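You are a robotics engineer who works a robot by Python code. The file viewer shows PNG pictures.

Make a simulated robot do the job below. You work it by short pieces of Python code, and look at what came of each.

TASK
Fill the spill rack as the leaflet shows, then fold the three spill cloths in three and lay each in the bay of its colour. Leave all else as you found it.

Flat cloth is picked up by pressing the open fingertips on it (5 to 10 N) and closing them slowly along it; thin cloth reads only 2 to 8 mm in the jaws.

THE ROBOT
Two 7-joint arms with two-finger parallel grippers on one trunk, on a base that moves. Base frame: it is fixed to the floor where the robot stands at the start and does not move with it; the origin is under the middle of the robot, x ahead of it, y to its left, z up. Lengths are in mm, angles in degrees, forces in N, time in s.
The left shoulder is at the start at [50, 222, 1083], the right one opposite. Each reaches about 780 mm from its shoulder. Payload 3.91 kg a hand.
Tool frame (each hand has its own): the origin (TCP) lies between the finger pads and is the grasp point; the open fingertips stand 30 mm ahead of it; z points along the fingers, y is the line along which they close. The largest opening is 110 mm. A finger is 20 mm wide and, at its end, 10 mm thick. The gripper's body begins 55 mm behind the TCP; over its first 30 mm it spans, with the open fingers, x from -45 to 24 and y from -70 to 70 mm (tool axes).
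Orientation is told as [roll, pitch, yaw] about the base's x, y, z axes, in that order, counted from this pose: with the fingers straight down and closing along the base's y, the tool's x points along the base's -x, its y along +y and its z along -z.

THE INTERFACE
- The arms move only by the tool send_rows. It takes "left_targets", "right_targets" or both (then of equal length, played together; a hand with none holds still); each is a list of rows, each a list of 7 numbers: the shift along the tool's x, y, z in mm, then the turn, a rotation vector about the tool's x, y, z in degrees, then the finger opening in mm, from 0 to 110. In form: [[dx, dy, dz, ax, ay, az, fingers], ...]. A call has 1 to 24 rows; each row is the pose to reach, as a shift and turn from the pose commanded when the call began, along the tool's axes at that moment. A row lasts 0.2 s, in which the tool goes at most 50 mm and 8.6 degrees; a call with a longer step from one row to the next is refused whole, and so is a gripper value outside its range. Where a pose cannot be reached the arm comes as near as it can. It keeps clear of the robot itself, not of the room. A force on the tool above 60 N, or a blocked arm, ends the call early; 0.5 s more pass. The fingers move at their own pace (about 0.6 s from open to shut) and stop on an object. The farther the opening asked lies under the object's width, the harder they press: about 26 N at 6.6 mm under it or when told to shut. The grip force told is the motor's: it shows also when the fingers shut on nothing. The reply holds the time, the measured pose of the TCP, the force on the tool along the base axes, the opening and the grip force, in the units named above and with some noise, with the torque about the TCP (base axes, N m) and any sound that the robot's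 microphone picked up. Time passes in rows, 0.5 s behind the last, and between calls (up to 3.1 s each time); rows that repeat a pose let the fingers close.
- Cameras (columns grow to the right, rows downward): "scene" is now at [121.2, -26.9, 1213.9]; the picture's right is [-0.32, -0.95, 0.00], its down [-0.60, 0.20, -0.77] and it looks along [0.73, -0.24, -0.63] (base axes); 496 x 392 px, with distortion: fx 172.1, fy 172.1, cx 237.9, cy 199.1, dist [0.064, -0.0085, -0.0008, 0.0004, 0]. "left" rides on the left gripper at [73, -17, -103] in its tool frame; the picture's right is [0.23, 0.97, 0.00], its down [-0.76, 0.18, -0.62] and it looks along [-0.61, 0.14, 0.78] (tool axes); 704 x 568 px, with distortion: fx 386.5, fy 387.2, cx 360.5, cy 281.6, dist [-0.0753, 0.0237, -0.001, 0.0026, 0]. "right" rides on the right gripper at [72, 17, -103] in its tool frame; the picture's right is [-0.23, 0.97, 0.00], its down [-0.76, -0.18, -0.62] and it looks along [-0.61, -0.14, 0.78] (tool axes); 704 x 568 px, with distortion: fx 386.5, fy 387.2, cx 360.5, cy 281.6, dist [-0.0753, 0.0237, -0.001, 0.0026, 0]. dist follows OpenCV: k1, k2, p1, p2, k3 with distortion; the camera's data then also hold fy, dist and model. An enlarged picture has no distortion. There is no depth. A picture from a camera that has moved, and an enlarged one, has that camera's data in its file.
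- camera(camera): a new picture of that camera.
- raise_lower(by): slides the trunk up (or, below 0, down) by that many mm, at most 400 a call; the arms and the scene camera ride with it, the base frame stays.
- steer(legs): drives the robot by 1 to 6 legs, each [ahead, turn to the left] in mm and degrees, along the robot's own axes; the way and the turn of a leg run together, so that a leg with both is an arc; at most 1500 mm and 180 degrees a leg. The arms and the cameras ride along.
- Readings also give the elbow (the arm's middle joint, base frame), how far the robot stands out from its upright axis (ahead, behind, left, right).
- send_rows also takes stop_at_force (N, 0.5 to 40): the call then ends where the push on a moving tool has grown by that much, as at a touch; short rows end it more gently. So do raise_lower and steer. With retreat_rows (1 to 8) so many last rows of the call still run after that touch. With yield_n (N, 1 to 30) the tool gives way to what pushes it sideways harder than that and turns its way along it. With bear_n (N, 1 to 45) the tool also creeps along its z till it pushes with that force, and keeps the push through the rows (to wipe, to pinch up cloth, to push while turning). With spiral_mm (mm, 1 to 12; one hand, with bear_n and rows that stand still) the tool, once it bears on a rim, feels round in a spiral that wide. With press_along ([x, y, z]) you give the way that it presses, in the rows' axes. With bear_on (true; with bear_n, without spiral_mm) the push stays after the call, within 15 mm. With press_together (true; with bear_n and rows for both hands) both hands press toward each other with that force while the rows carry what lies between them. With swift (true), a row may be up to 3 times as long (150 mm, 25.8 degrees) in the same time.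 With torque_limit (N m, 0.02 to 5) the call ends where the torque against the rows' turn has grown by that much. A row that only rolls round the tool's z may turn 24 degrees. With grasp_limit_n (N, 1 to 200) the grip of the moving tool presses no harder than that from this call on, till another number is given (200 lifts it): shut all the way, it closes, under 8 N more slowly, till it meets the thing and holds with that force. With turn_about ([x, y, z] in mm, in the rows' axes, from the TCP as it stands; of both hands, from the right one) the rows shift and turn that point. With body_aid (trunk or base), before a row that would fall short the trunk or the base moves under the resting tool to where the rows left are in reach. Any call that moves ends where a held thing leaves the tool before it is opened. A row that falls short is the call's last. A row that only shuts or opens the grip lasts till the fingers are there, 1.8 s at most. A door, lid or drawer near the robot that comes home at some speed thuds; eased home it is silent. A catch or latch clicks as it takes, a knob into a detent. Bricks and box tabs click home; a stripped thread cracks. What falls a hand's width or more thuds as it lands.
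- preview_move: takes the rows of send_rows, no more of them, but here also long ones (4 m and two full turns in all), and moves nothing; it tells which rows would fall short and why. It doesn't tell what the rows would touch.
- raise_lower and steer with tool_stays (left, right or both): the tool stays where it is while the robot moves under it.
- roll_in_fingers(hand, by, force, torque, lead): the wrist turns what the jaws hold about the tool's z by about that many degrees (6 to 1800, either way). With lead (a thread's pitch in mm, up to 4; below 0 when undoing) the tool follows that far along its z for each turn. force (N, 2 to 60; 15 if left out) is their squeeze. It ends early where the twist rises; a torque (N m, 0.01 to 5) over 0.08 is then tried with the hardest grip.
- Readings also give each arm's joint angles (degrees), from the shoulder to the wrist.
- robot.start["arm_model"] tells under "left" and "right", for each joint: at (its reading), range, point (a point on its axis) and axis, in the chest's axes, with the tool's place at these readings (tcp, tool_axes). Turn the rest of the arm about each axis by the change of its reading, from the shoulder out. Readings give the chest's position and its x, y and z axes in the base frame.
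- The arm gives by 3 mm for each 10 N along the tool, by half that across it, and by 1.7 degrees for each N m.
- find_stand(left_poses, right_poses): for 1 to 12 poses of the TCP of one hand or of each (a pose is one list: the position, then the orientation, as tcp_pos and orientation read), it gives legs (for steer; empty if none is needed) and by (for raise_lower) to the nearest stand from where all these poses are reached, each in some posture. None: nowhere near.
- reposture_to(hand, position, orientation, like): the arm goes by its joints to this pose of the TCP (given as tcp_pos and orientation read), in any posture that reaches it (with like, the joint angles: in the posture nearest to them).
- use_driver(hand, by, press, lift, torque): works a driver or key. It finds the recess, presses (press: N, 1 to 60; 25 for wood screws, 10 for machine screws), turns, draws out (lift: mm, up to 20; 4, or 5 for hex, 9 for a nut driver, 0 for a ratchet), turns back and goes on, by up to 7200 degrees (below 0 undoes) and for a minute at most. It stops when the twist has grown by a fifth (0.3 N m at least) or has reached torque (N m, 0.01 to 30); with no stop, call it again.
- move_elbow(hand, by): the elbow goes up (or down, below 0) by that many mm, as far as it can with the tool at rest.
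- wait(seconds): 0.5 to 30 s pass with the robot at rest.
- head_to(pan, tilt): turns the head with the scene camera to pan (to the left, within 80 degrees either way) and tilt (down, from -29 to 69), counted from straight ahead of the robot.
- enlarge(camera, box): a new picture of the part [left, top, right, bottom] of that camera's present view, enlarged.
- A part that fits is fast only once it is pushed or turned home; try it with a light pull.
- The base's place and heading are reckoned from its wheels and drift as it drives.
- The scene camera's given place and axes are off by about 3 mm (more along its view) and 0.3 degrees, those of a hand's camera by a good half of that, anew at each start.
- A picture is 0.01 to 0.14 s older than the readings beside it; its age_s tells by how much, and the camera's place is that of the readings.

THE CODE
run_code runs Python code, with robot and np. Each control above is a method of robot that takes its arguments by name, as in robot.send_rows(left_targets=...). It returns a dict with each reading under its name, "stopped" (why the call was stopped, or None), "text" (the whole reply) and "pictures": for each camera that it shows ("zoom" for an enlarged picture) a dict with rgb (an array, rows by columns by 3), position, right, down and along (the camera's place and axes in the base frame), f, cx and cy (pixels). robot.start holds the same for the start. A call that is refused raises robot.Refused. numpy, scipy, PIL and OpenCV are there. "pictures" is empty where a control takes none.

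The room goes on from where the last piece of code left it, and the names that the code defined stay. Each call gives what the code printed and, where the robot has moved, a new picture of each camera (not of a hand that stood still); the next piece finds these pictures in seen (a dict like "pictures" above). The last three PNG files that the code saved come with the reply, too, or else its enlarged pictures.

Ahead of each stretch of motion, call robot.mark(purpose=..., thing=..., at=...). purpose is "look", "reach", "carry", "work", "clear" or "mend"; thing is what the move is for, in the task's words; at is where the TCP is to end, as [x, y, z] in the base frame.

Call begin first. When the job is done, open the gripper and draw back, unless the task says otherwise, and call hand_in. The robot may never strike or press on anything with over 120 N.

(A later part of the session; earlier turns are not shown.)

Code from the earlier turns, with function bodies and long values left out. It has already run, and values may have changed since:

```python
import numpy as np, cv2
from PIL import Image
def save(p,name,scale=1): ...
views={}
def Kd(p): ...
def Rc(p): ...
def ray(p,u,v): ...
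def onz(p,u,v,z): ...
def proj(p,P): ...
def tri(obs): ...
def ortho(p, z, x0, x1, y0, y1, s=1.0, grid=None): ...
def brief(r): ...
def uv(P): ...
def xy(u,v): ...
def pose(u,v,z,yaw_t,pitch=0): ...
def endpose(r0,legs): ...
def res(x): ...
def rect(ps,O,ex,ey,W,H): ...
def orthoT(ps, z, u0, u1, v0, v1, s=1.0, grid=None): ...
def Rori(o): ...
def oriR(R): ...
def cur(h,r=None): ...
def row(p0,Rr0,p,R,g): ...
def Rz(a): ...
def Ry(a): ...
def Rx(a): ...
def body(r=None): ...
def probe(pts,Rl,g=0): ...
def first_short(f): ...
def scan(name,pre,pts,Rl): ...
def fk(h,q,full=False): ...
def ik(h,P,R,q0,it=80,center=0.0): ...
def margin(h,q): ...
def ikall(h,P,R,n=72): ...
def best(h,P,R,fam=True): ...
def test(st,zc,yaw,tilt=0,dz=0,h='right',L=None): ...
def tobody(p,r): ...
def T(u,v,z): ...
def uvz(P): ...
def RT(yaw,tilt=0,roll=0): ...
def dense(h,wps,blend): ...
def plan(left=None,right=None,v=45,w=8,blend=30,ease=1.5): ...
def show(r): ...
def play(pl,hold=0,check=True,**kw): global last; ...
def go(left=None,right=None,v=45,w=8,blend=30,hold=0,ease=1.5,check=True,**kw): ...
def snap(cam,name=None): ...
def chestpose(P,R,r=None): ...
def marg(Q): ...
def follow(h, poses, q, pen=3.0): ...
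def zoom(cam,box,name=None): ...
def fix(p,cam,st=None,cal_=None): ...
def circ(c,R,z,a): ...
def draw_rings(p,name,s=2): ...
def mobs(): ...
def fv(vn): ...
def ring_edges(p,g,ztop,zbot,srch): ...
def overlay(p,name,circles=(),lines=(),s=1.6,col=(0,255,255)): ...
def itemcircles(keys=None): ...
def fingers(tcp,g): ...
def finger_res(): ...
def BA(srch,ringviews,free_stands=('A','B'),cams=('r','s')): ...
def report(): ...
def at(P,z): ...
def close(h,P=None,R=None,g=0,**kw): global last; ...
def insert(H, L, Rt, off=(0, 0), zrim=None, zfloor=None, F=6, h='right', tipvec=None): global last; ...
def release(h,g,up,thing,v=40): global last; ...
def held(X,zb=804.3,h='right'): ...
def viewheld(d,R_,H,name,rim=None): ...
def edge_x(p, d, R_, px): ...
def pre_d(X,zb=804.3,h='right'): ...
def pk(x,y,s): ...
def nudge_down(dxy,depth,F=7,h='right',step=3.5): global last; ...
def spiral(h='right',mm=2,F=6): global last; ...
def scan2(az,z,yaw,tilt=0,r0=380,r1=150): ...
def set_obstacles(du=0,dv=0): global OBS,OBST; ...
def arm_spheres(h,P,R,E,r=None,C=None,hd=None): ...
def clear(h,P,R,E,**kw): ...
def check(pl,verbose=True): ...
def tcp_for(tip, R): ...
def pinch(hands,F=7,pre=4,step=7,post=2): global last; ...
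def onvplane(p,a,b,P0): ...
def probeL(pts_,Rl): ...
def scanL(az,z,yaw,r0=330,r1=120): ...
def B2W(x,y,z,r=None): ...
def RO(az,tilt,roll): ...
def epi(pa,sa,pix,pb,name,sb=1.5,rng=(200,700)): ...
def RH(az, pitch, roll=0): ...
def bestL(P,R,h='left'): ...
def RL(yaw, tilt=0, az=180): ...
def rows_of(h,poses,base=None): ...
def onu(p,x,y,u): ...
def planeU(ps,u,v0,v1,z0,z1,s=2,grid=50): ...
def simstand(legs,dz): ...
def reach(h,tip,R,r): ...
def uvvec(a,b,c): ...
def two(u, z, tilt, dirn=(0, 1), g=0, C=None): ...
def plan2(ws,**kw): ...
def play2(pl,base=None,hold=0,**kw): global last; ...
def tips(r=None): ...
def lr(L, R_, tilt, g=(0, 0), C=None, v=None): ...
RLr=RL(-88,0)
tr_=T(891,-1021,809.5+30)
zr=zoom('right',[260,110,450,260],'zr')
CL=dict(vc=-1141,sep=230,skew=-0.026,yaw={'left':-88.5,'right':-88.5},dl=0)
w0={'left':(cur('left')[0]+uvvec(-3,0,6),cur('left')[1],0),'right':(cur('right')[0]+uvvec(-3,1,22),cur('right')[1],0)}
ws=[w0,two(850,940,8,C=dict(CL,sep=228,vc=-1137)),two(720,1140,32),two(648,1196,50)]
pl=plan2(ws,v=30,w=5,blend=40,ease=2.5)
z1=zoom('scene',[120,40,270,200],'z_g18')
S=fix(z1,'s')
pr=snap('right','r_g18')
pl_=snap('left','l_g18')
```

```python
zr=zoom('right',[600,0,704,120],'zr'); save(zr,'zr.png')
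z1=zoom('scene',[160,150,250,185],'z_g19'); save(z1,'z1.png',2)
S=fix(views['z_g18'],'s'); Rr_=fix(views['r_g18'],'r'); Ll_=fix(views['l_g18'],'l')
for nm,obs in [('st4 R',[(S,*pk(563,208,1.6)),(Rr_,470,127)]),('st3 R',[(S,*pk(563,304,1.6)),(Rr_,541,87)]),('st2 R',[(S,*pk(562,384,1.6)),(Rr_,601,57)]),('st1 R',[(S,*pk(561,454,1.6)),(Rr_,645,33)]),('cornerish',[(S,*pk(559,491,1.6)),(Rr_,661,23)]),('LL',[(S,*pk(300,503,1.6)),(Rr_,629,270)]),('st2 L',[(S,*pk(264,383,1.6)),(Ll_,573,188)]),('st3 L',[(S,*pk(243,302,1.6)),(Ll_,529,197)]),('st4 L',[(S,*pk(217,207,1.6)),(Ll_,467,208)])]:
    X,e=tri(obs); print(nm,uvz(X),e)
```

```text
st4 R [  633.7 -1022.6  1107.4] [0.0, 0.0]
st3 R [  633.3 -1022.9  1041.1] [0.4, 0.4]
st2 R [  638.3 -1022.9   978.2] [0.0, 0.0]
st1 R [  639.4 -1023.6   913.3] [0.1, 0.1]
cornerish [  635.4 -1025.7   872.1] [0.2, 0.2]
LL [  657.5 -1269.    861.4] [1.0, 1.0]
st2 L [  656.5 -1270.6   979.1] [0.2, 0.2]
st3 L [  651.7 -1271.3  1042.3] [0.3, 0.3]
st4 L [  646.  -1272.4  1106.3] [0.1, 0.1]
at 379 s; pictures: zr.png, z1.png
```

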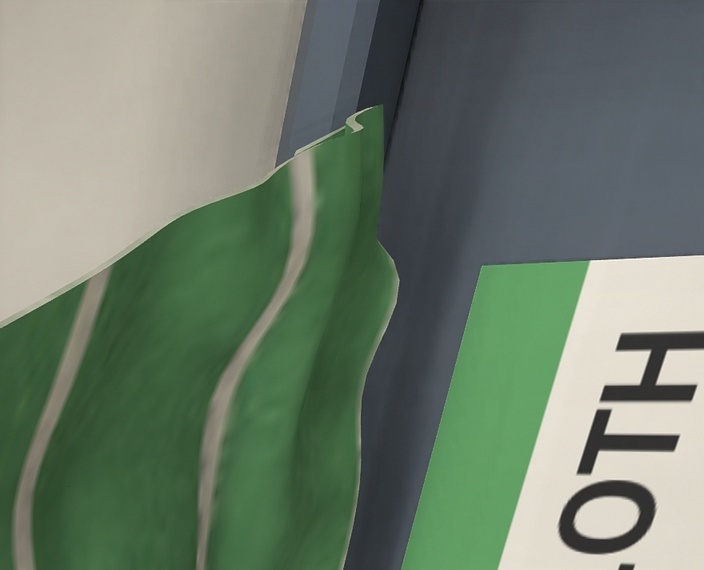

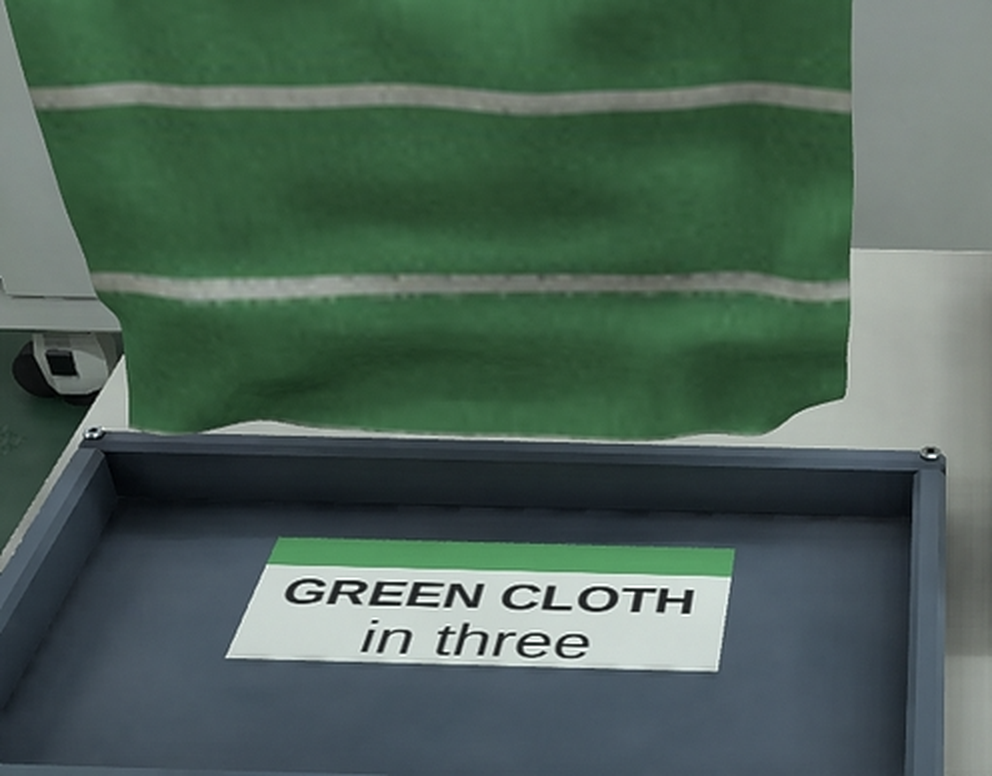

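```python
CL=dict(vc=-1139,sep=231,skew=-0.026,yaw={'left':-88.5,'right':-88.5},dl=0)
ws=[two(645,1149,48,C=dict(CL,skew=0.0)),two(671,1131,40,C=dict(CL,skew=-0.01)),two(708,1091,27),two(779,1017,7)]
pl=plan2(ws,v=18,w=5,blend=12,ease=1.5); check(pl)
robot.mark(purpose='work',thing='green cloth',at=((ws[-1]['left'][0]+ws[-1]['right'][0])/2).tolist())
r=play2(pl); print(tips())
a=orthoT([fix(snap('right','r_g20'),'r')],806,590,830,-1320,-970,s=2.4,grid=50); b=orthoT([fix(snap('left','l_g20'),'l')],806,590,830,-1320,-970,s=2.4,grid=50)
Image.fromarray(np.vstack([a,b])).save('o1.png')
zr=zoom('right',[200,70,320,170],'zr'); save(zr,'zr.png')
```

```text
left rows 14 clear (251, 'bays', 'body') row 14 margin 23 end q [108.0, 22.0, -98.0, 57.0, -78.0, 92.0, -66.0] elbow [ 1077.9 -1347.4  1189. ]
right rows 14 clear (236, 'shelf', 'body') row 14 margin 21 end q [118.0, 11.0, -113.0, 64.0, -64.0, 84.0, 148.0] elbow [ 966.2 -784.8 1236. ]
t382.2 | L [784.0, -1255.3, 1046.9] ori [-7.2, 0.3, -88.3] F [-0.4, 0.0, -0.1] g 2.3/18N | R [777.1, -1020.9, 1048.8] ori [-7.0, 0.0, -88.5] F [0.4, 0.0, -0.9] g 2.2/26N  ["left joints allow a turn about the tool's z of: [100.0, -240.0]", "right joints allow a turn about the tool's z of: [40.0, -320.0]", 'stops so far: 1']
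{'left': [780.2, -1255.2, 1017.1], 'right': [773.4, -1021.0, 1019.0]}
at 382 s; pictures: scene, right, left, o1.png, zr.png
```

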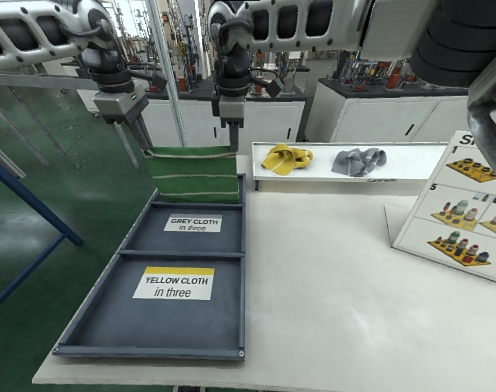

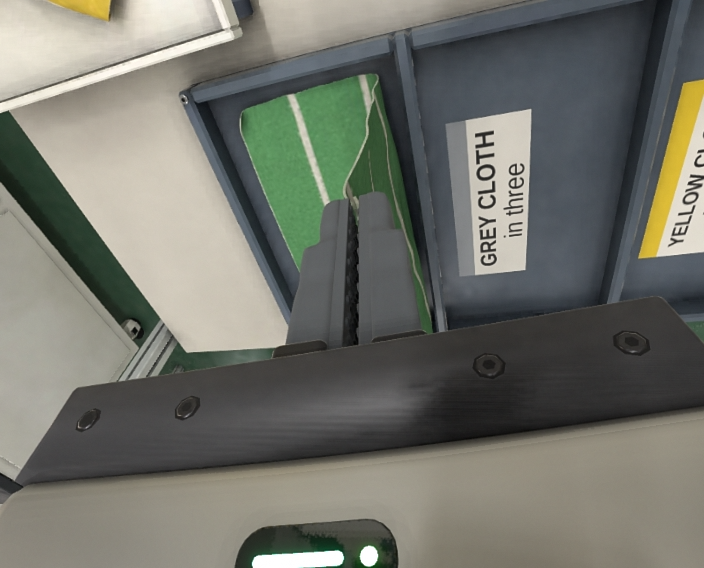

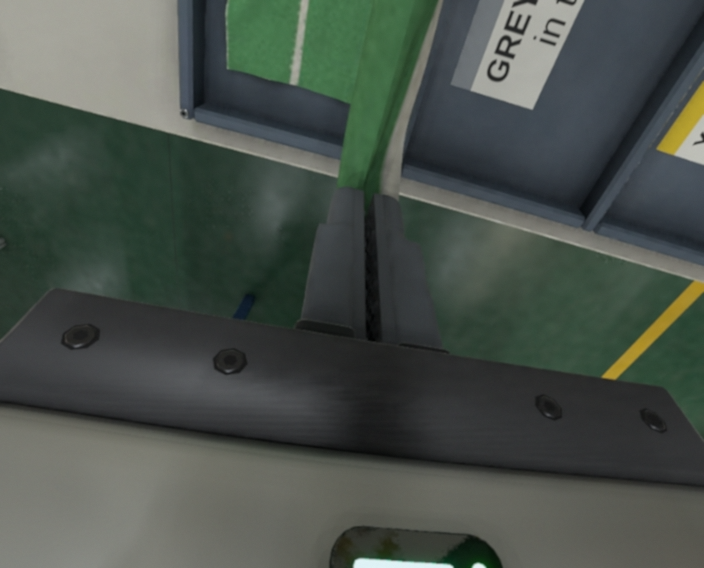

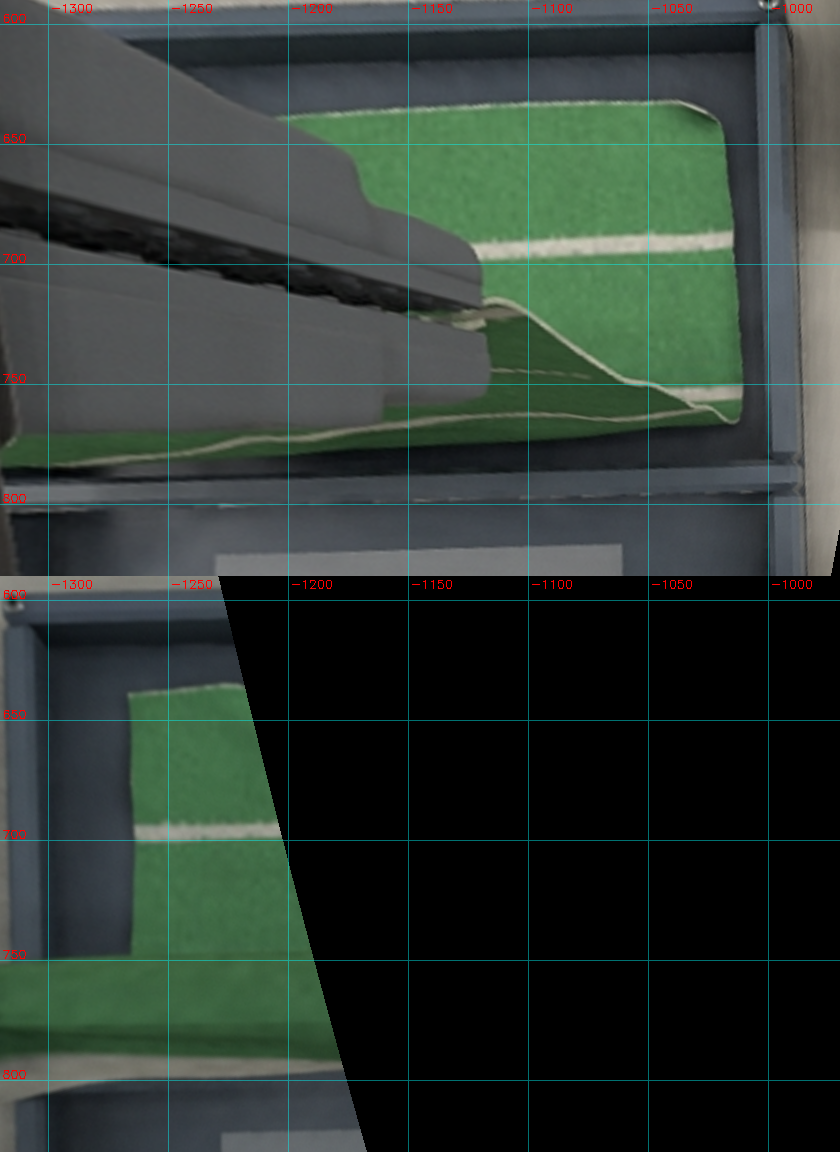

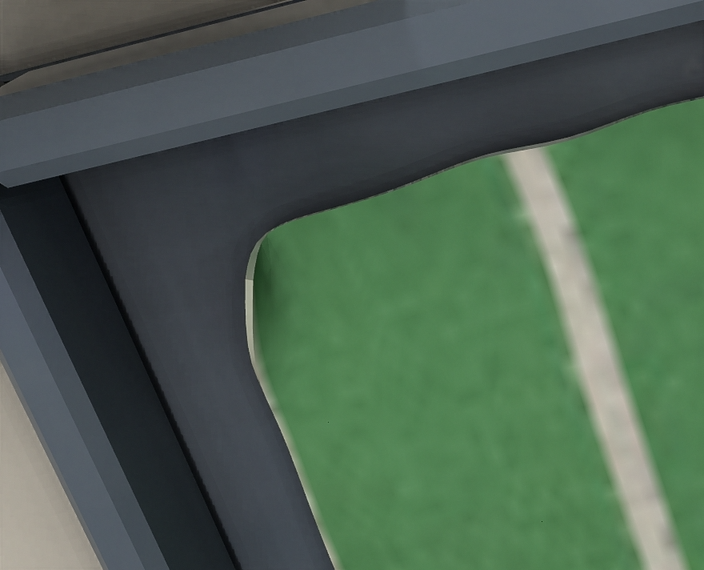

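```python
ws=[two(745,1015,10),two(712,1007,17),two(672,964,27),two(637,909,36),two(627,890,38)]
pl=plan2(ws,v=18,w=5,blend=15,ease=1.5); check(pl)
robot.mark(purpose='work',thing='green cloth',at=((ws[-1]['left'][0]+ws[-1]['right'][0])/2).tolist())
r=play2(pl); print(tips())
z1=zoom('scene',[140,140,260,230],'z_g21'); S=fix(z1,'s'); save(z1,'z1.png',1.8)
a=orthoT([fix(snap('right','r_g21'),'r')],809,590,830,-1320,-970,s=2.4,grid=50); b=orthoT([fix(snap('left','l_g21'),'l')],809,590,830,-1320,-970,s=2.4,grid=50)
c=orthoT([S],809,590,830,-1320,-970,s=2.4,grid=50)
Image.fromarray(np.vstack([a,c])).save('o1.png')
```

```text
left rows 13 clear (83, 'bays', 'body') row 13 margin 25 end q [89.0, 13.0, -100.0, 41.0, -97.0, 47.0, -66.0] elbow [ 1046.  -1310.2  1096.7]
right rows 13 clear (75, 'shelf', 'body') row 13 margin 12 end q [104.0, 3.0, -133.0, 55.0, -91.0, 47.0, 160.0] elbow [ 946.3 -824.  1163.4]
t385.5 | L [648.4, -1251.6, 913.0] ori [-38.0, -0.3, -88.5] F [0.5, 0.1, -0.3] g 2.3/19N | R [643.9, -1024.0, 912.9] ori [-38.1, 0.0, -88.7] F [-0.1, 0.0, -1.2] g 2.2/26N  ["left joints allow a turn about the tool's z of: [100.0, -230.0]", "right joints allow a turn about the tool's z of: [10.0, -330.0]", 'stops so far: 1']
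{'left': [630.0, -1252.2, 889.4], 'right': [625.4, -1024.4, 889.3]}
at 386 s; pictures: scene, right, left, z1.png, o1.png
```

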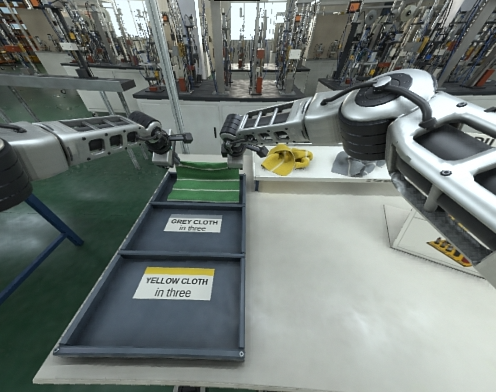

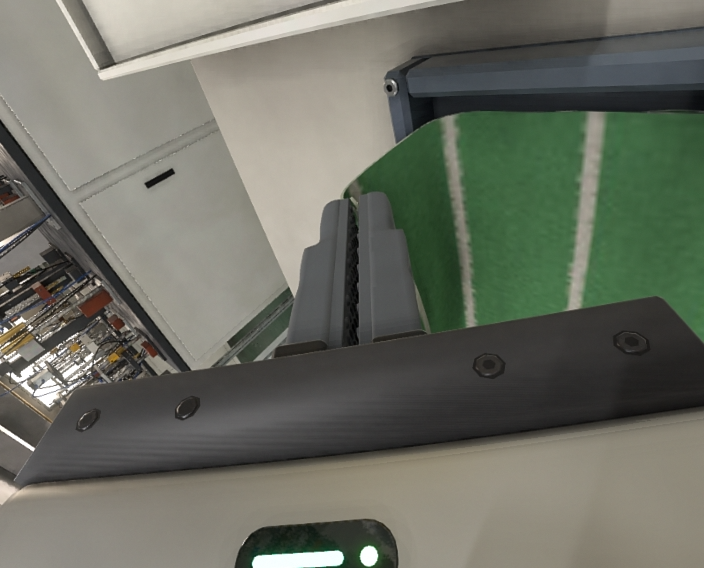

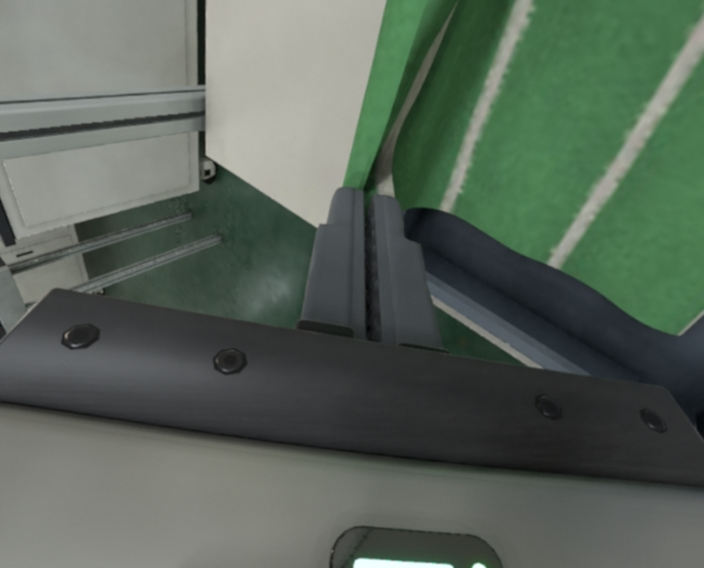

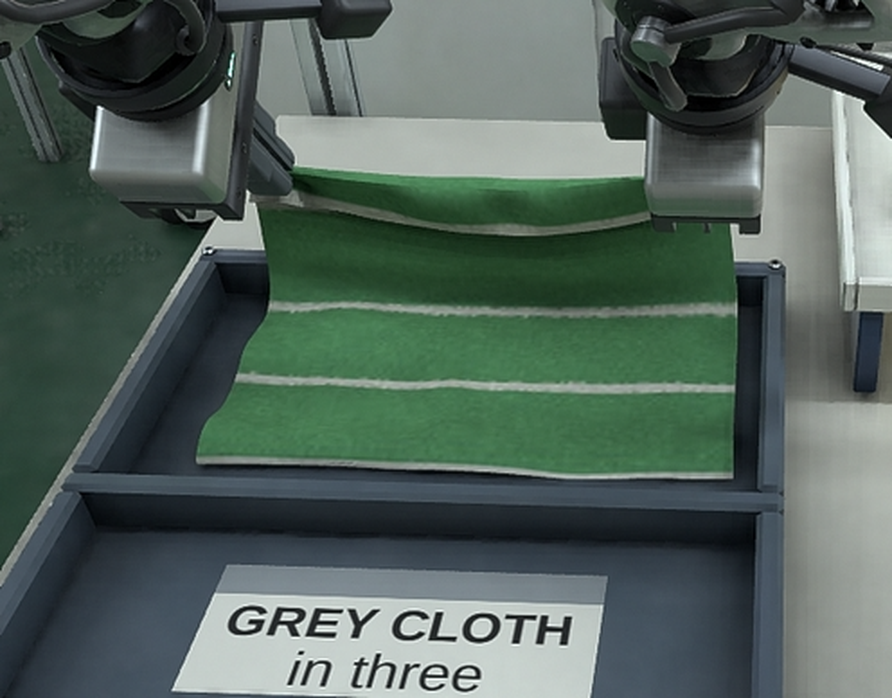

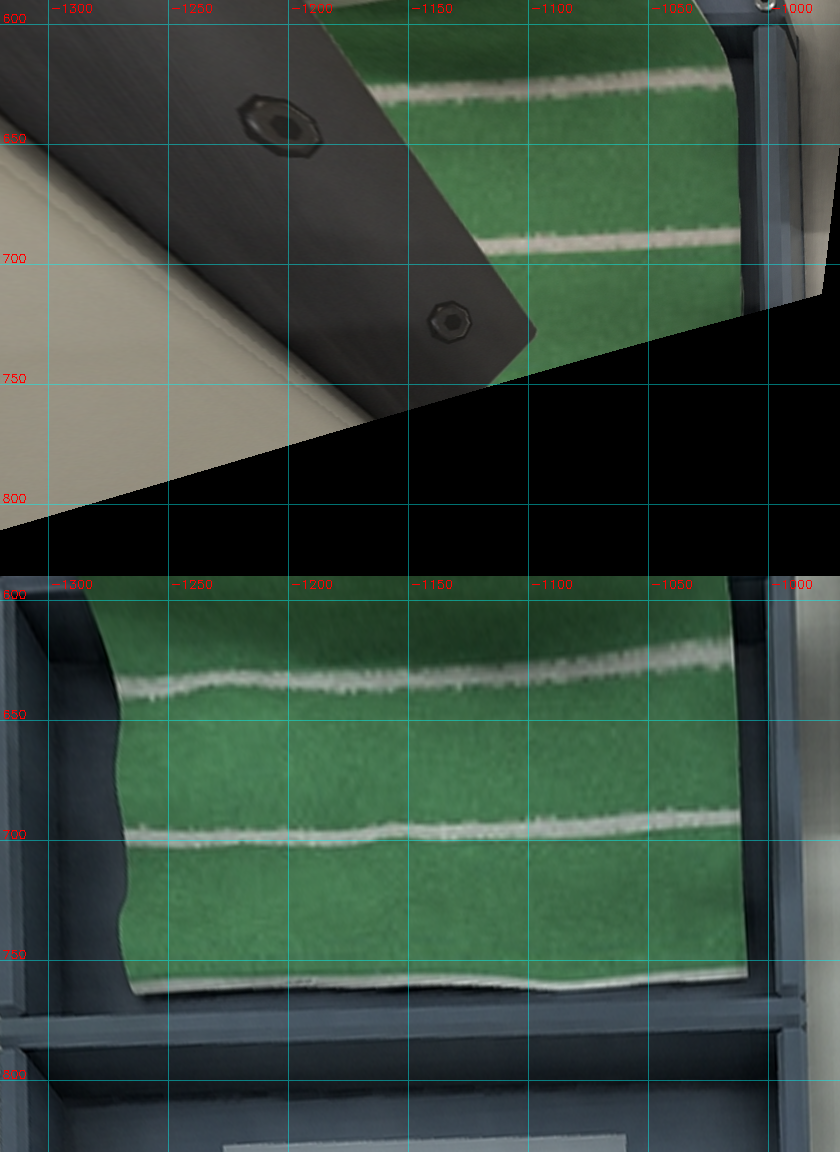

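```python
def two2(u,z,tl,tr,g=0):
    a=two(u,z,tl,g=g); b=two(u,z,tr,g=g); return {'left':a['left'],'right':b['right']}
ws=[two2(668,884,28,26),two2(703,858,17,13),two2(718,834,11,6),two2(715,814.5,10,4)]
pl=plan2(ws,v=13,w=5,blend=10,ease=1.5); check(pl)
robot.mark(purpose='work',thing='green cloth',at=((ws[-1]['left'][0]+ws[-1]['right'][0])/2).tolist())
r=play2(pl); print(tips()); print(r['left_joint angles'],r['right_joint angles'])
z1=zoom('scene',[140,140,260,230],'z_g22'); S=fix(z1,'s'); save(z1,'z1.png',1.8)
a=orthoT([fix(snap('right','r_g22'),'r')],809,590,830,-1320,-970,s=2.4,grid=50); b=orthoT([fix(snap('left','l_g22'),'l')],809,590,830,-1320,-970,s=2.4,grid=50)
Image.fromarray(np.vstack([a,b])).save('o1.png')
```

```text
left rows 11 clear (43, 'bays', 'body') row 11 margin 24 end q [87.0, 9.0, -106.0, 32.0, -80.0, 69.0, -77.0] elbow [ 1038.2 -1287.1  1083.1]
right rows 11 clear (51, 'bays', 'body') row 11 margin 13 end q [89.0, 1.0, -111.0, 35.0, -75.0, 74.0, 133.0] elbow [ 943.6 -841.  1092.4]
t388.5 | L [723.6, -1255.6, 844.4] ori [-10.4, 0.0, -88.5] F [0.8, 0.4, 0.2] g 2.3/18N | R [716.2, -1024.7, 846.9] ori [-3.9, -0.1, -88.1] F [0.5, 0.6, 6.1] g 2.2/26N  ["left joints allow a turn about the tool's z of: [90.0, -250.0]", "right joints allow a turn about the tool's z of: [40.0, -300.0]", 'stops so far: 1']
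{'left': [718.1, -1255.8, 814.9], 'right': [714.2, -1024.9, 817.0]}
[86.8, 9.6, -105.2, 33.0, -80.8, 68.9, -76.9] [89.4, 0.5, -112.0, 34.8, -74.5, 74.2, 132.8]
at 389 s; pictures: scene, right, left, z1.png, o1.png
```

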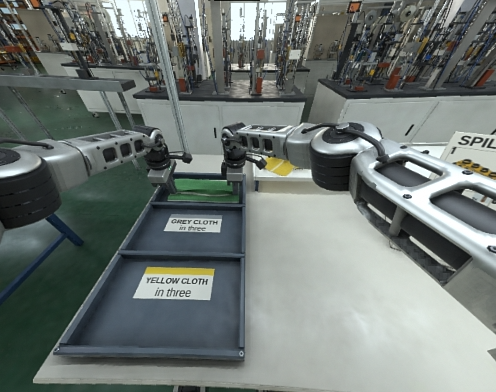

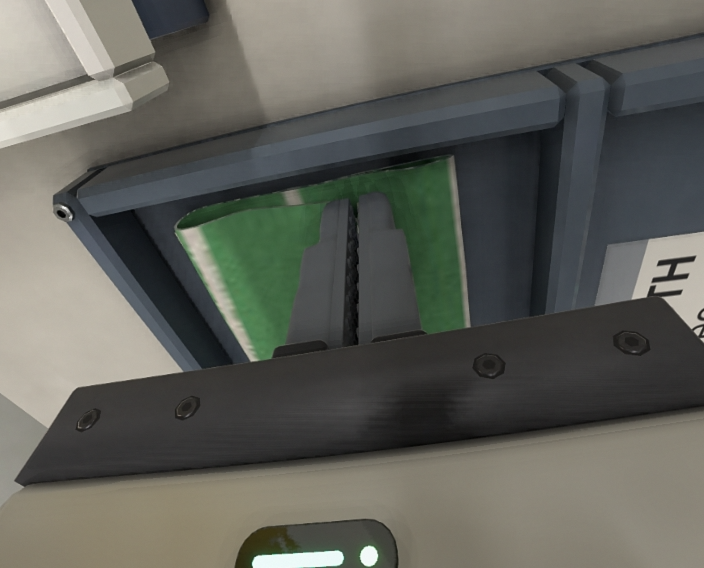

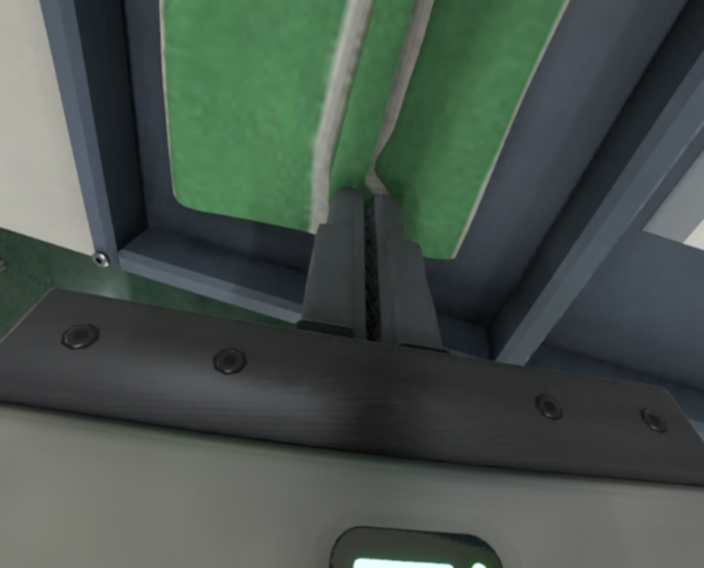

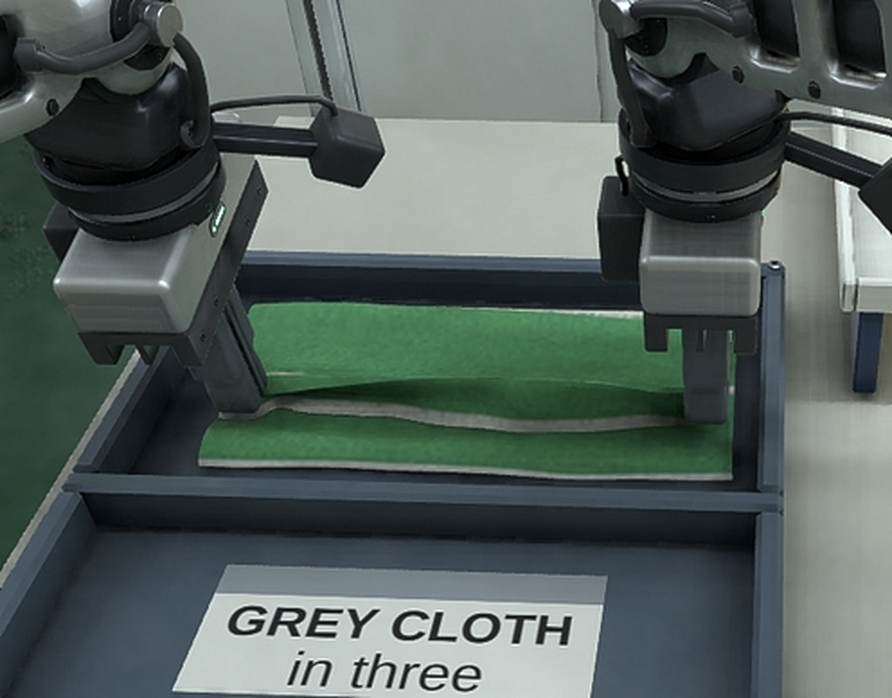

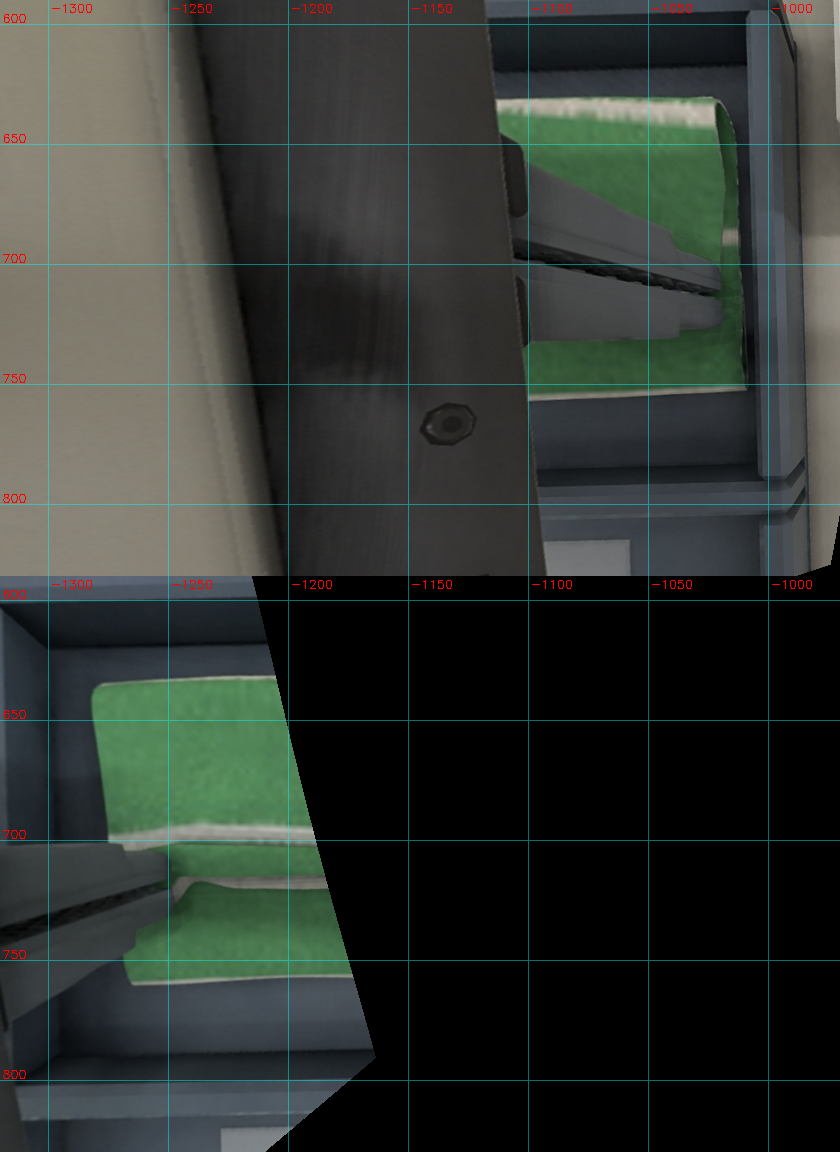

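```python
n=5; seq=[]
for i in range(1,n+1):
    f=i/n; seq.append(lr((718+17*f,814.5),(714+17*f,816.3),(10-5*f,4-4*f),g=(2+32*f,2+32*f),v=(-1255.8,-1024.9)))
seq.append(seq[-1])
for dz,du in ((6,1),(22,4),(45,10),(62,16)):
    seq.append(lr((735+du,814.5+dz),(731+du,816.3+dz),(5+dz*0.03,dz*0.03),g=(34,34),v=(-1255.8,-1024.9)))
pl={h:[s[h] for s in seq] for h in ('left','right')}; check(pl)
robot.mark(purpose='clear',thing='green cloth',at=((seq[-1]['left'][0]+seq[-1]['right'][0])/2).tolist())
r=play2(pl); print(tips())
z1=zoom('scene',[140,140,260,230],'z_g23'); S=fix(z1,'s'); save(z1,'z1.png',1.8)
a=orthoT([fix(snap('right','r_g23'),'r')],811,590,830,-1320,-970,s=2.4,grid=50); b=orthoT([S],811,590,830,-1320,-970,s=2.4,grid=50)
Image.fromarray(np.vstack([a,b])).save('o1.png')
```

```text
left rows 10 clear (44, 'bays', 'body') row 1 margin 22 end q [96.0, 17.0, -107.0, 49.0, -78.0, 76.0, -69.0] elbow [ 1054.6 -1328.   1128.5]
right rows 10 clear (53, 'bays', 'body') row 1 margin 24 end q [98.0, 7.0, -111.0, 52.0, -72.0, 79.0, 142.0] elbow [ 939.5 -807.7 1141.8]
t391.0 | L [751.9, -1255.0, 907.7] ori [-6.4, 0.0, -88.6] F [0.0, 0.1, -1.1] g 33.4/0N | R [746.4, -1023.2, 905.4] ori [-1.9, -0.1, -88.5] F [-0.2, -0.4, 0.0] g 34.3/0N  ["left joints allow a turn about the tool's z of: [100.0, -240.0]", "right joints allow a turn about the tool's z of: [30.0, -310.0]", 'stops so far: 1']
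{'left': [748.6, -1255.0, 877.9], 'right': [745.4, -1023.3, 875.4]}
at 391 s; pictures: scene, right, left, z1.png, o1.png
```

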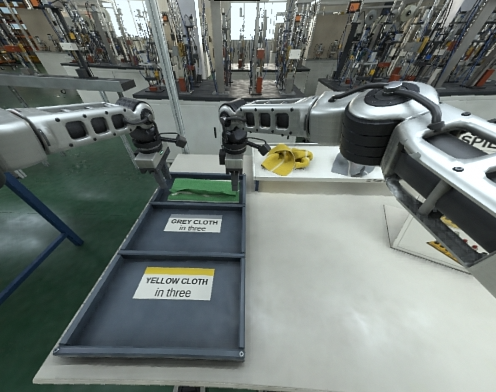

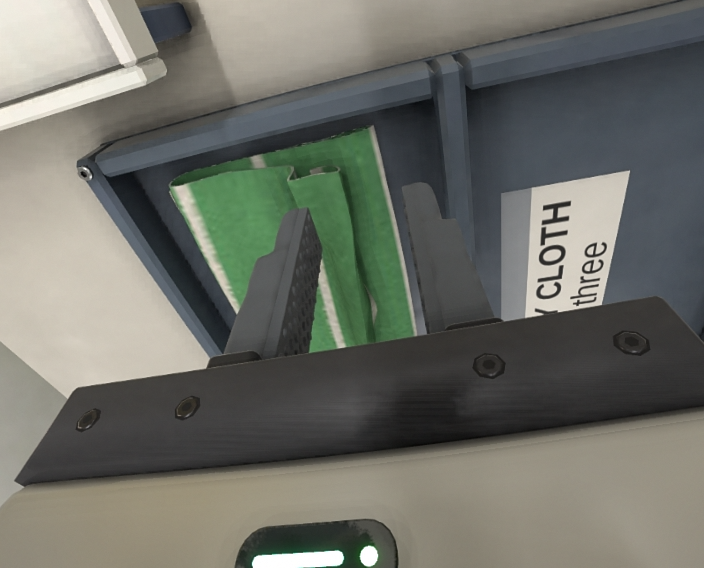

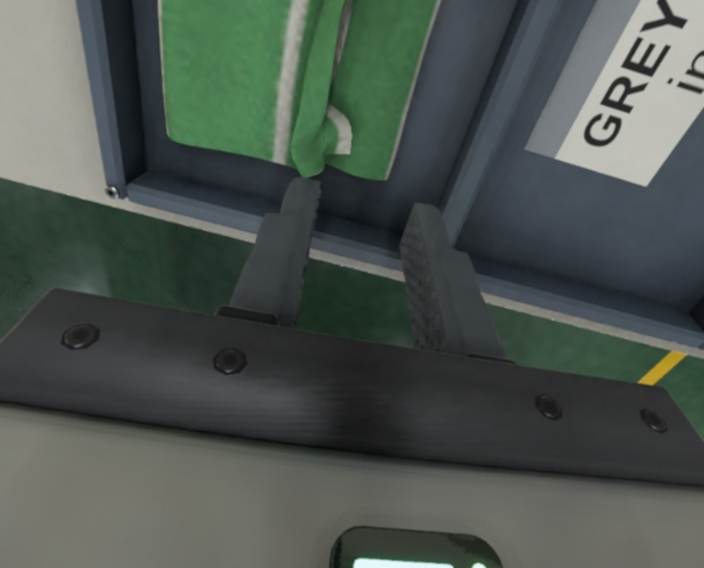

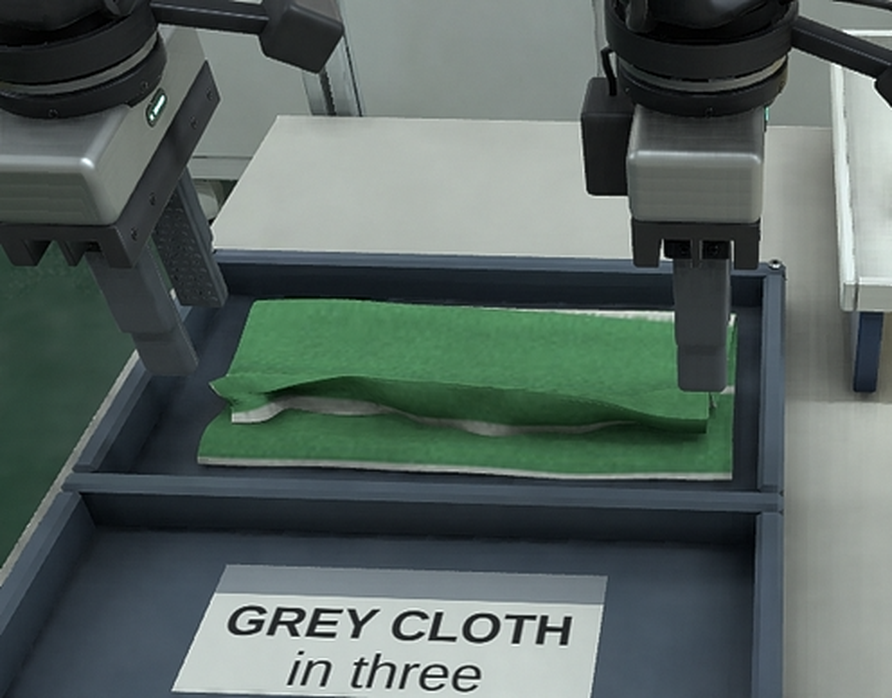

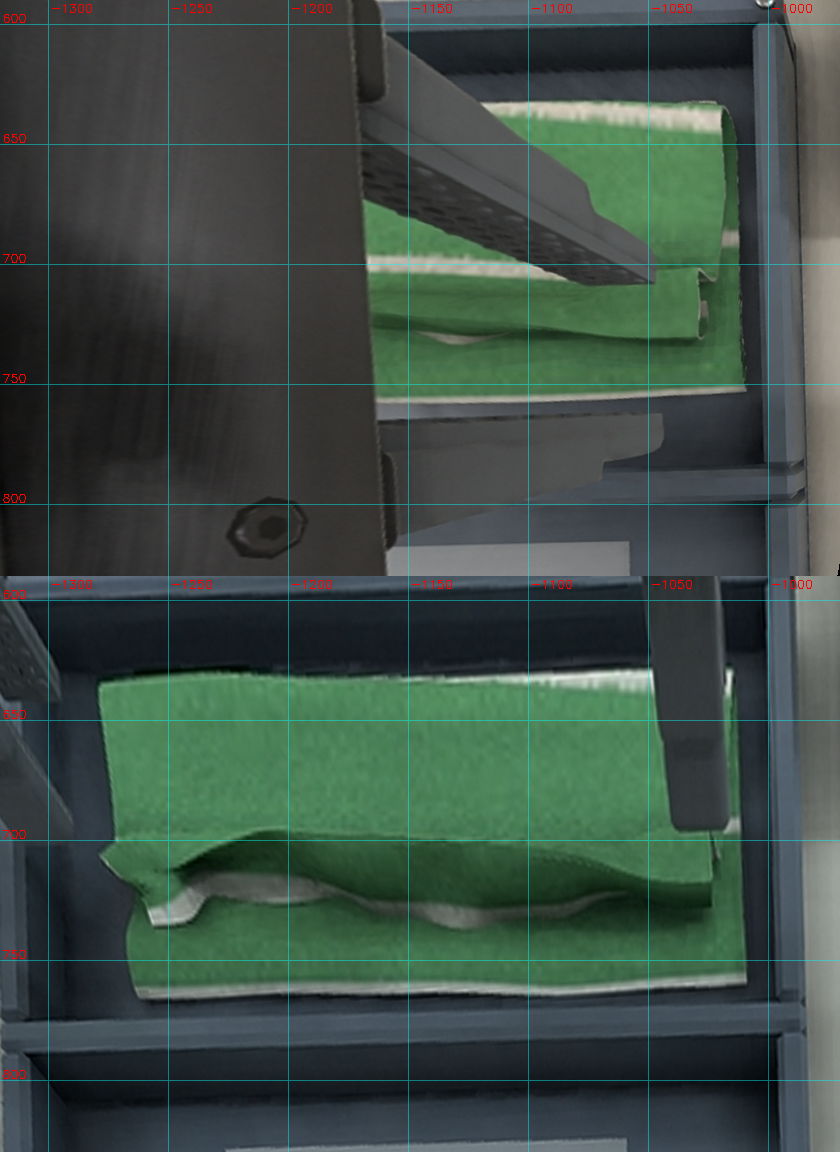

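```python
zr=zoom('right',[240,110,420,255],'zr_g23'); save(zr,'zr.png',1.3)
zl=zoom('left',[240,50,420,195],'zl_g23'); save(zl,'zl.png',1.3)
z1=zoom('scene',[162,172,246,210],'z_g24'); save(z1,'z1.png',2.4)
```

```text
at 391 s; pictures: zr.png, zl.png, z1.png
```

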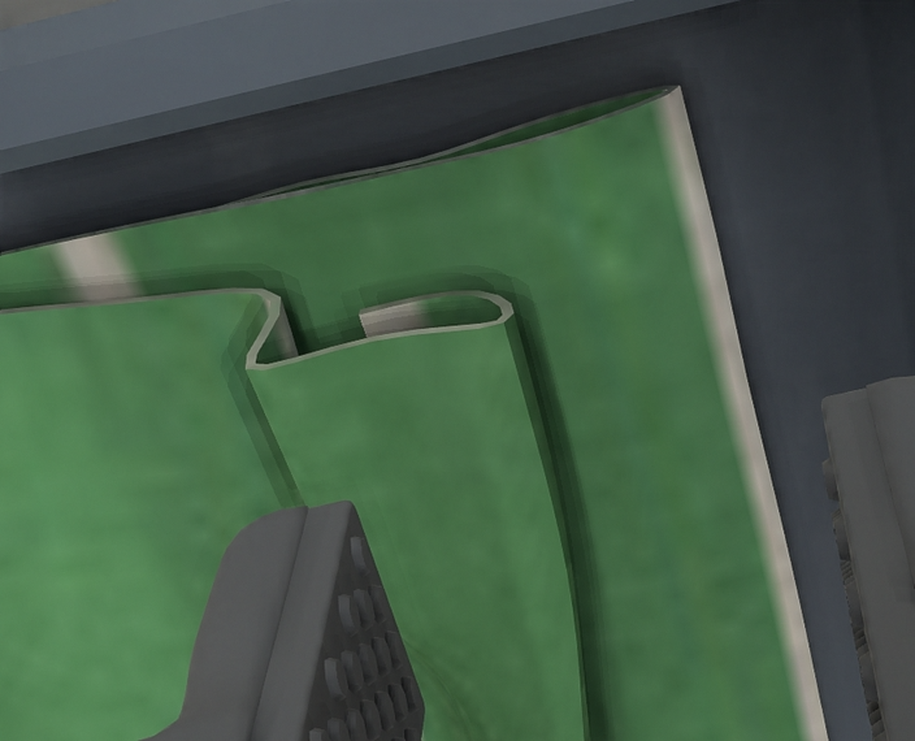

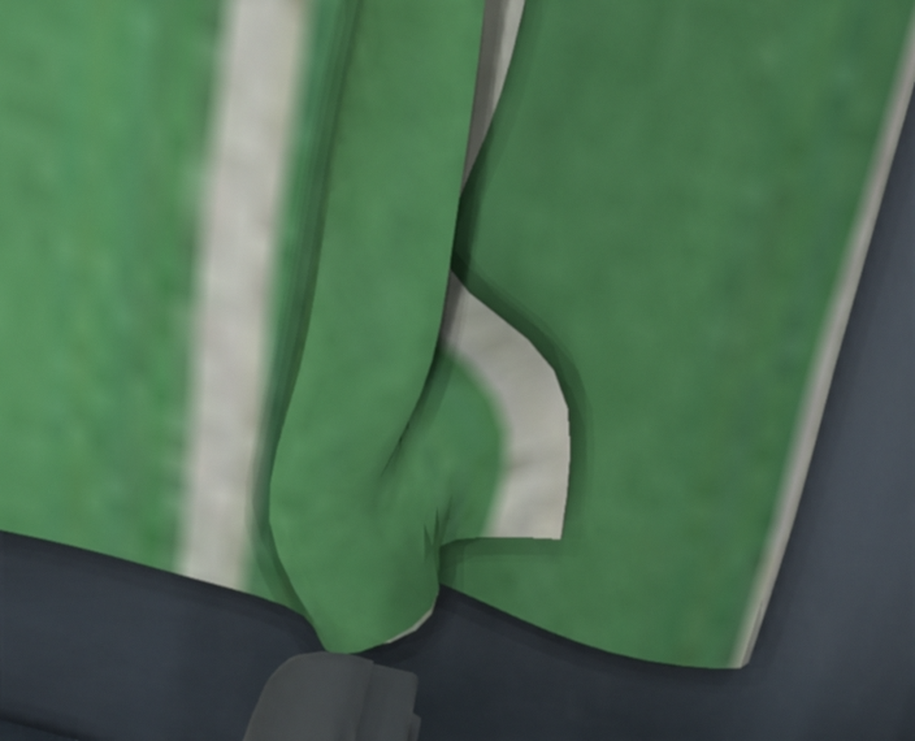

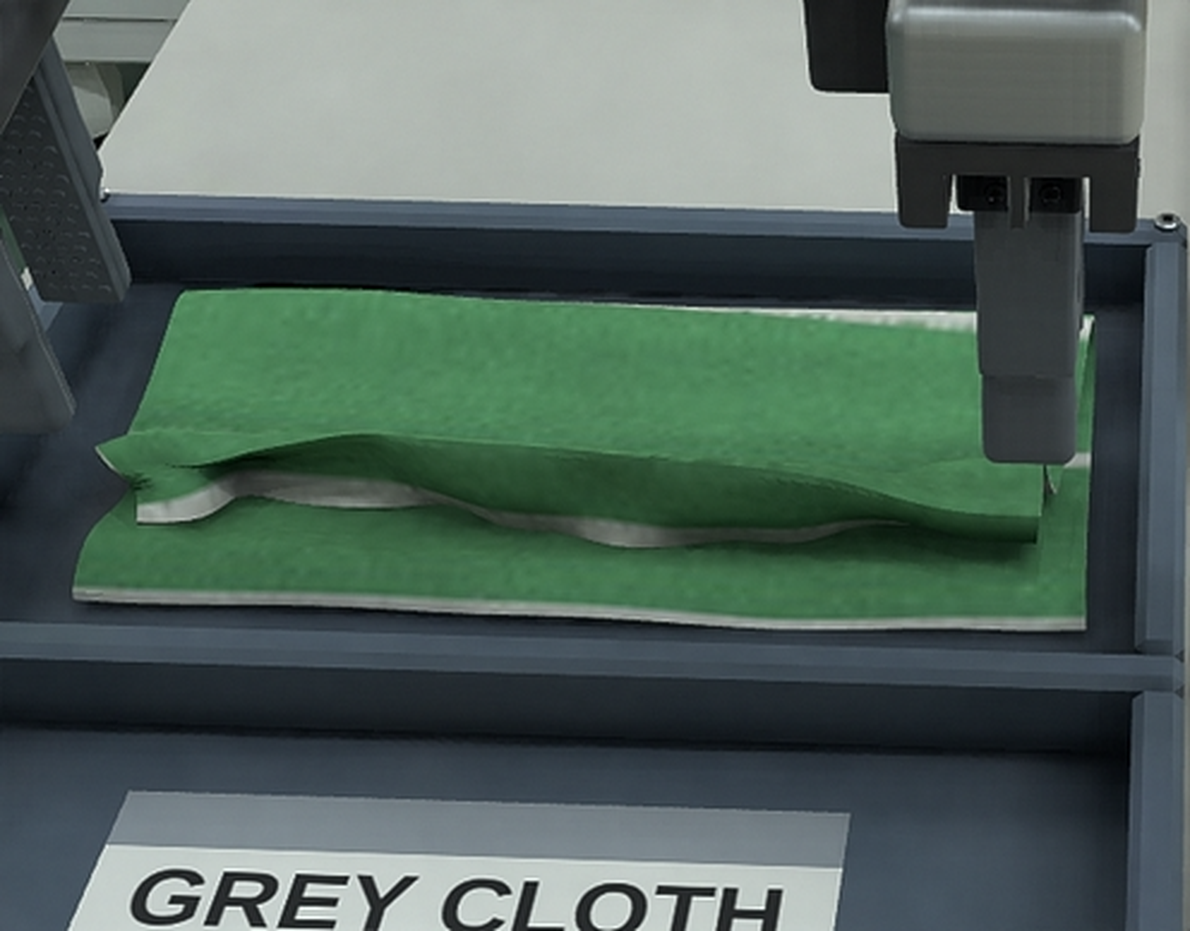

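```python
S=fix(views['z_g24'],'s'); Rz_=fix(views['zr_g23'],'r'); Lz_=fix(views['zl_g23'],'l')
print(views['z_g24']['rgb'].shape)
for nm,obs in [('nose top',[(S,*pk(1036,517,2.4)),(Rz_,*pk(506,320,1.3))]),('nose bot',[(S,*pk(1035,542,2.4)),(Rz_,*pk(490,294,1.3))]),('Z bottom',[(S,*pk(1053,492,2.4)),(Rz_,*pk(277,296,1.3))]),('crease',[(S,*pk(1085,624,2.4)),(Rz_,*pk(679,88,1.3))]),
   ('L hem corner',[(S,*pk(137,521,2.4)),(Lz_,*pk(561,538,1.3))]),('L crease',[(S,*pk(75,597,2.4)),(Lz_,*pk(745,665,1.3))]),('L ridge end',[(S,*pk(97,446,2.4)),(Lz_,*pk(335,650,1.3))])]:
    X,e=tri(obs); print(nm,uvz(X),e)
R_=fix(views['r_g23'],'r')
print('mid hem', uvz(tri([(S,*pk(630,546,2.4)),(R_,377,305)])[0]),tri([(S,*pk(630,546,2.4)),(R_,377,305)])[1])
for px in [(380,436),(600,452),(800,475)]:
    print([uvz(onz(S,*pk(*px,2.4),z)).tolist() for z in (820,826,832)])
```

```text
(388, 496, 3)
nose top [  733.1 -1023.6   824.5] [0.5, 0.5]
nose bot [  730.4 -1024.4   813.9] [0.9, 0.9]
Z bottom [  707.8 -1021.4   811.8] [0.8, 0.8]
crease [  752.9 -1010.1   806.9] [0.7, 0.7]
L hem corner [  735.5 -1256.7   811. ] [0.0, 0.0]
L crease [  758.9 -1266.4   805.2] [0.4, 0.4]
L ridge end [  714.8 -1273.    818.3] [0.1, 0.1]
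mid hem [  734.2 -1128.6   809.9] [0.8, 0.8]
[[707.6, -1198.8, 820.0], [714.8, -1195.7, 826.0], [722.0, -1192.6, 832.0]]
[[710.1, -1139.6, 820.0], [717.4, -1137.3, 826.0], [724.6, -1135.0, 832.0]]
[[715.9, -1085.9, 820.0], [723.0, -1084.4, 826.0], [730.1, -1082.9, 832.0]]
at 391 s; pictures: none, as the robot has not moved
```

```python
RLr=RL(-88.5,4,181.5); RLl=RL(-88.5,5,181.5)
def tp(u,v,z,R): return T(u,v,z)-30*R[:,2]
Lw=[(tp(738,-1250,850,RLl),RLl,0),(tp(733,-1248,835,RLl),RLl,0),(tp(732,-1248,830,RLl),RLl,0)]
RLr2=RL(-88.5,8,181.5)
Rw=[(tp(734,-1044,838,RLr),RLr,0),(tp(728,-1045,817.5,RLr),RLr,0),(tp(686,-1045,817.5,RLr2),RLr2,0)]
pl=plan(left=Lw,right=Rw,v=11,w=4,blend=4,ease=1.2); check(pl)
robot.mark(purpose='mend',thing='green cloth',at=Rw[-1][0].tolist())
r=play2(pl); print(tips())
zr=zoom('right',[260,90,480,265],'zr_g25'); save(zr,'zr.png',1.3)
z1=zoom('scene',[162,172,246,210],'z_g25'); save(z1,'z1.png',2.2)
```

```text
left rows 11 clear (64, 'bays', 'body') row 11 margin 22 end q [88.0, 7.0, -103.0, 30.0, -81.0, 77.0, -78.0] elbow [ 1035.4 -1279.4  1088.5]
right rows 11 clear (-99, 'unreachable', '') row 11 margin -99 end q [85.0, -10.0, -108.0, 14.0, -78.0, 75.0, 125.0] elbow None
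PREVIEW: right hand would fall short: row 11 (row 11: the arm is stretched; short by 7.0 mm and 1.0 degrees; the last pose is in reach with the trunk moved by -50.0 mm; with body_aid the robot looks for a place from which the rows are in reach)
Traceback (most recent call last):
  File "code142", line 8, in <module>
    r=play2(pl); print(tips())
  File "code106", line 20, in play2
    if 'would fall short' in f['text']: print('PREVIEW:',f['text']); raise RuntimeError('falls short')
                                                                     ^^^^^^^^^^^^^^^^^^^^^^^^^^^^^^^^^
RuntimeError: falls short
at 391 s; pictures: scene
```

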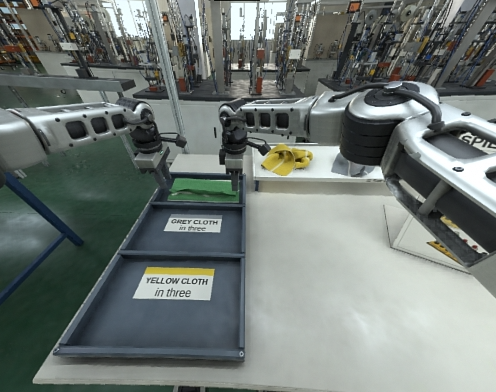

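```python
RLr=RL(-88.5,12,181.5); RLr2=RL(-88.5,15,181.5)
Rw=[(tp(731,-1044,840,RLr),RLr,0),(tp(724,-1045,819,RLr),RLr,0),(tp(682,-1045,819,RLr2),RLr2,0)]
pl=plan(left=Lw,right=Rw,v=11,w=4,blend=4,ease=1.2); check(pl)
robot.mark(purpose='mend',thing='green cloth',at=Rw[-1][0].tolist())
r=play2(pl); print(tips())
zr=zoom('right',[260,90,480,265],'zr_g25'); save(zr,'zr.png',1.3)
z1=zoom('scene',[162,172,246,210],'z_g25'); save(z1,'z1.png',2.2)
```

```text
left rows 11 clear (64, 'bays', 'body') row 11 margin 22 end q [88.0, 7.0, -103.0, 30.0, -81.0, 77.0, -78.0] elbow [ 1035.4 -1279.4  1088.5]
right rows 11 clear (44, 'bays', 'body') row 8 margin 21 end q [90.0, -2.0, -116.0, 35.0, -80.0, 65.0, 139.0] elbow [ 947.  -854.1 1096.1]
t393.5 | L [737.3, -1249.1, 858.9] ori [-5.1, 0.1, -88.6] F [0.7, -0.6, -0.5] g 0.0/21N | R [689.2, -1045.4, 848.6] ori [-14.7, -0.2, -88.5] F [0.3, 0.8, 0.0] g 0.0/20N  ["left joints allow a turn about the tool's z of: [90.0, -250.0]", "right joints allow a turn about the tool's z of: [30.0, -310.0]", 'stops so far: 1']
{'left': [734.7, -1249.1, 829.0], 'right': [681.6, -1045.7, 819.6]}
at 394 s; pictures: scene, right, left, zr.png, z1.png
```

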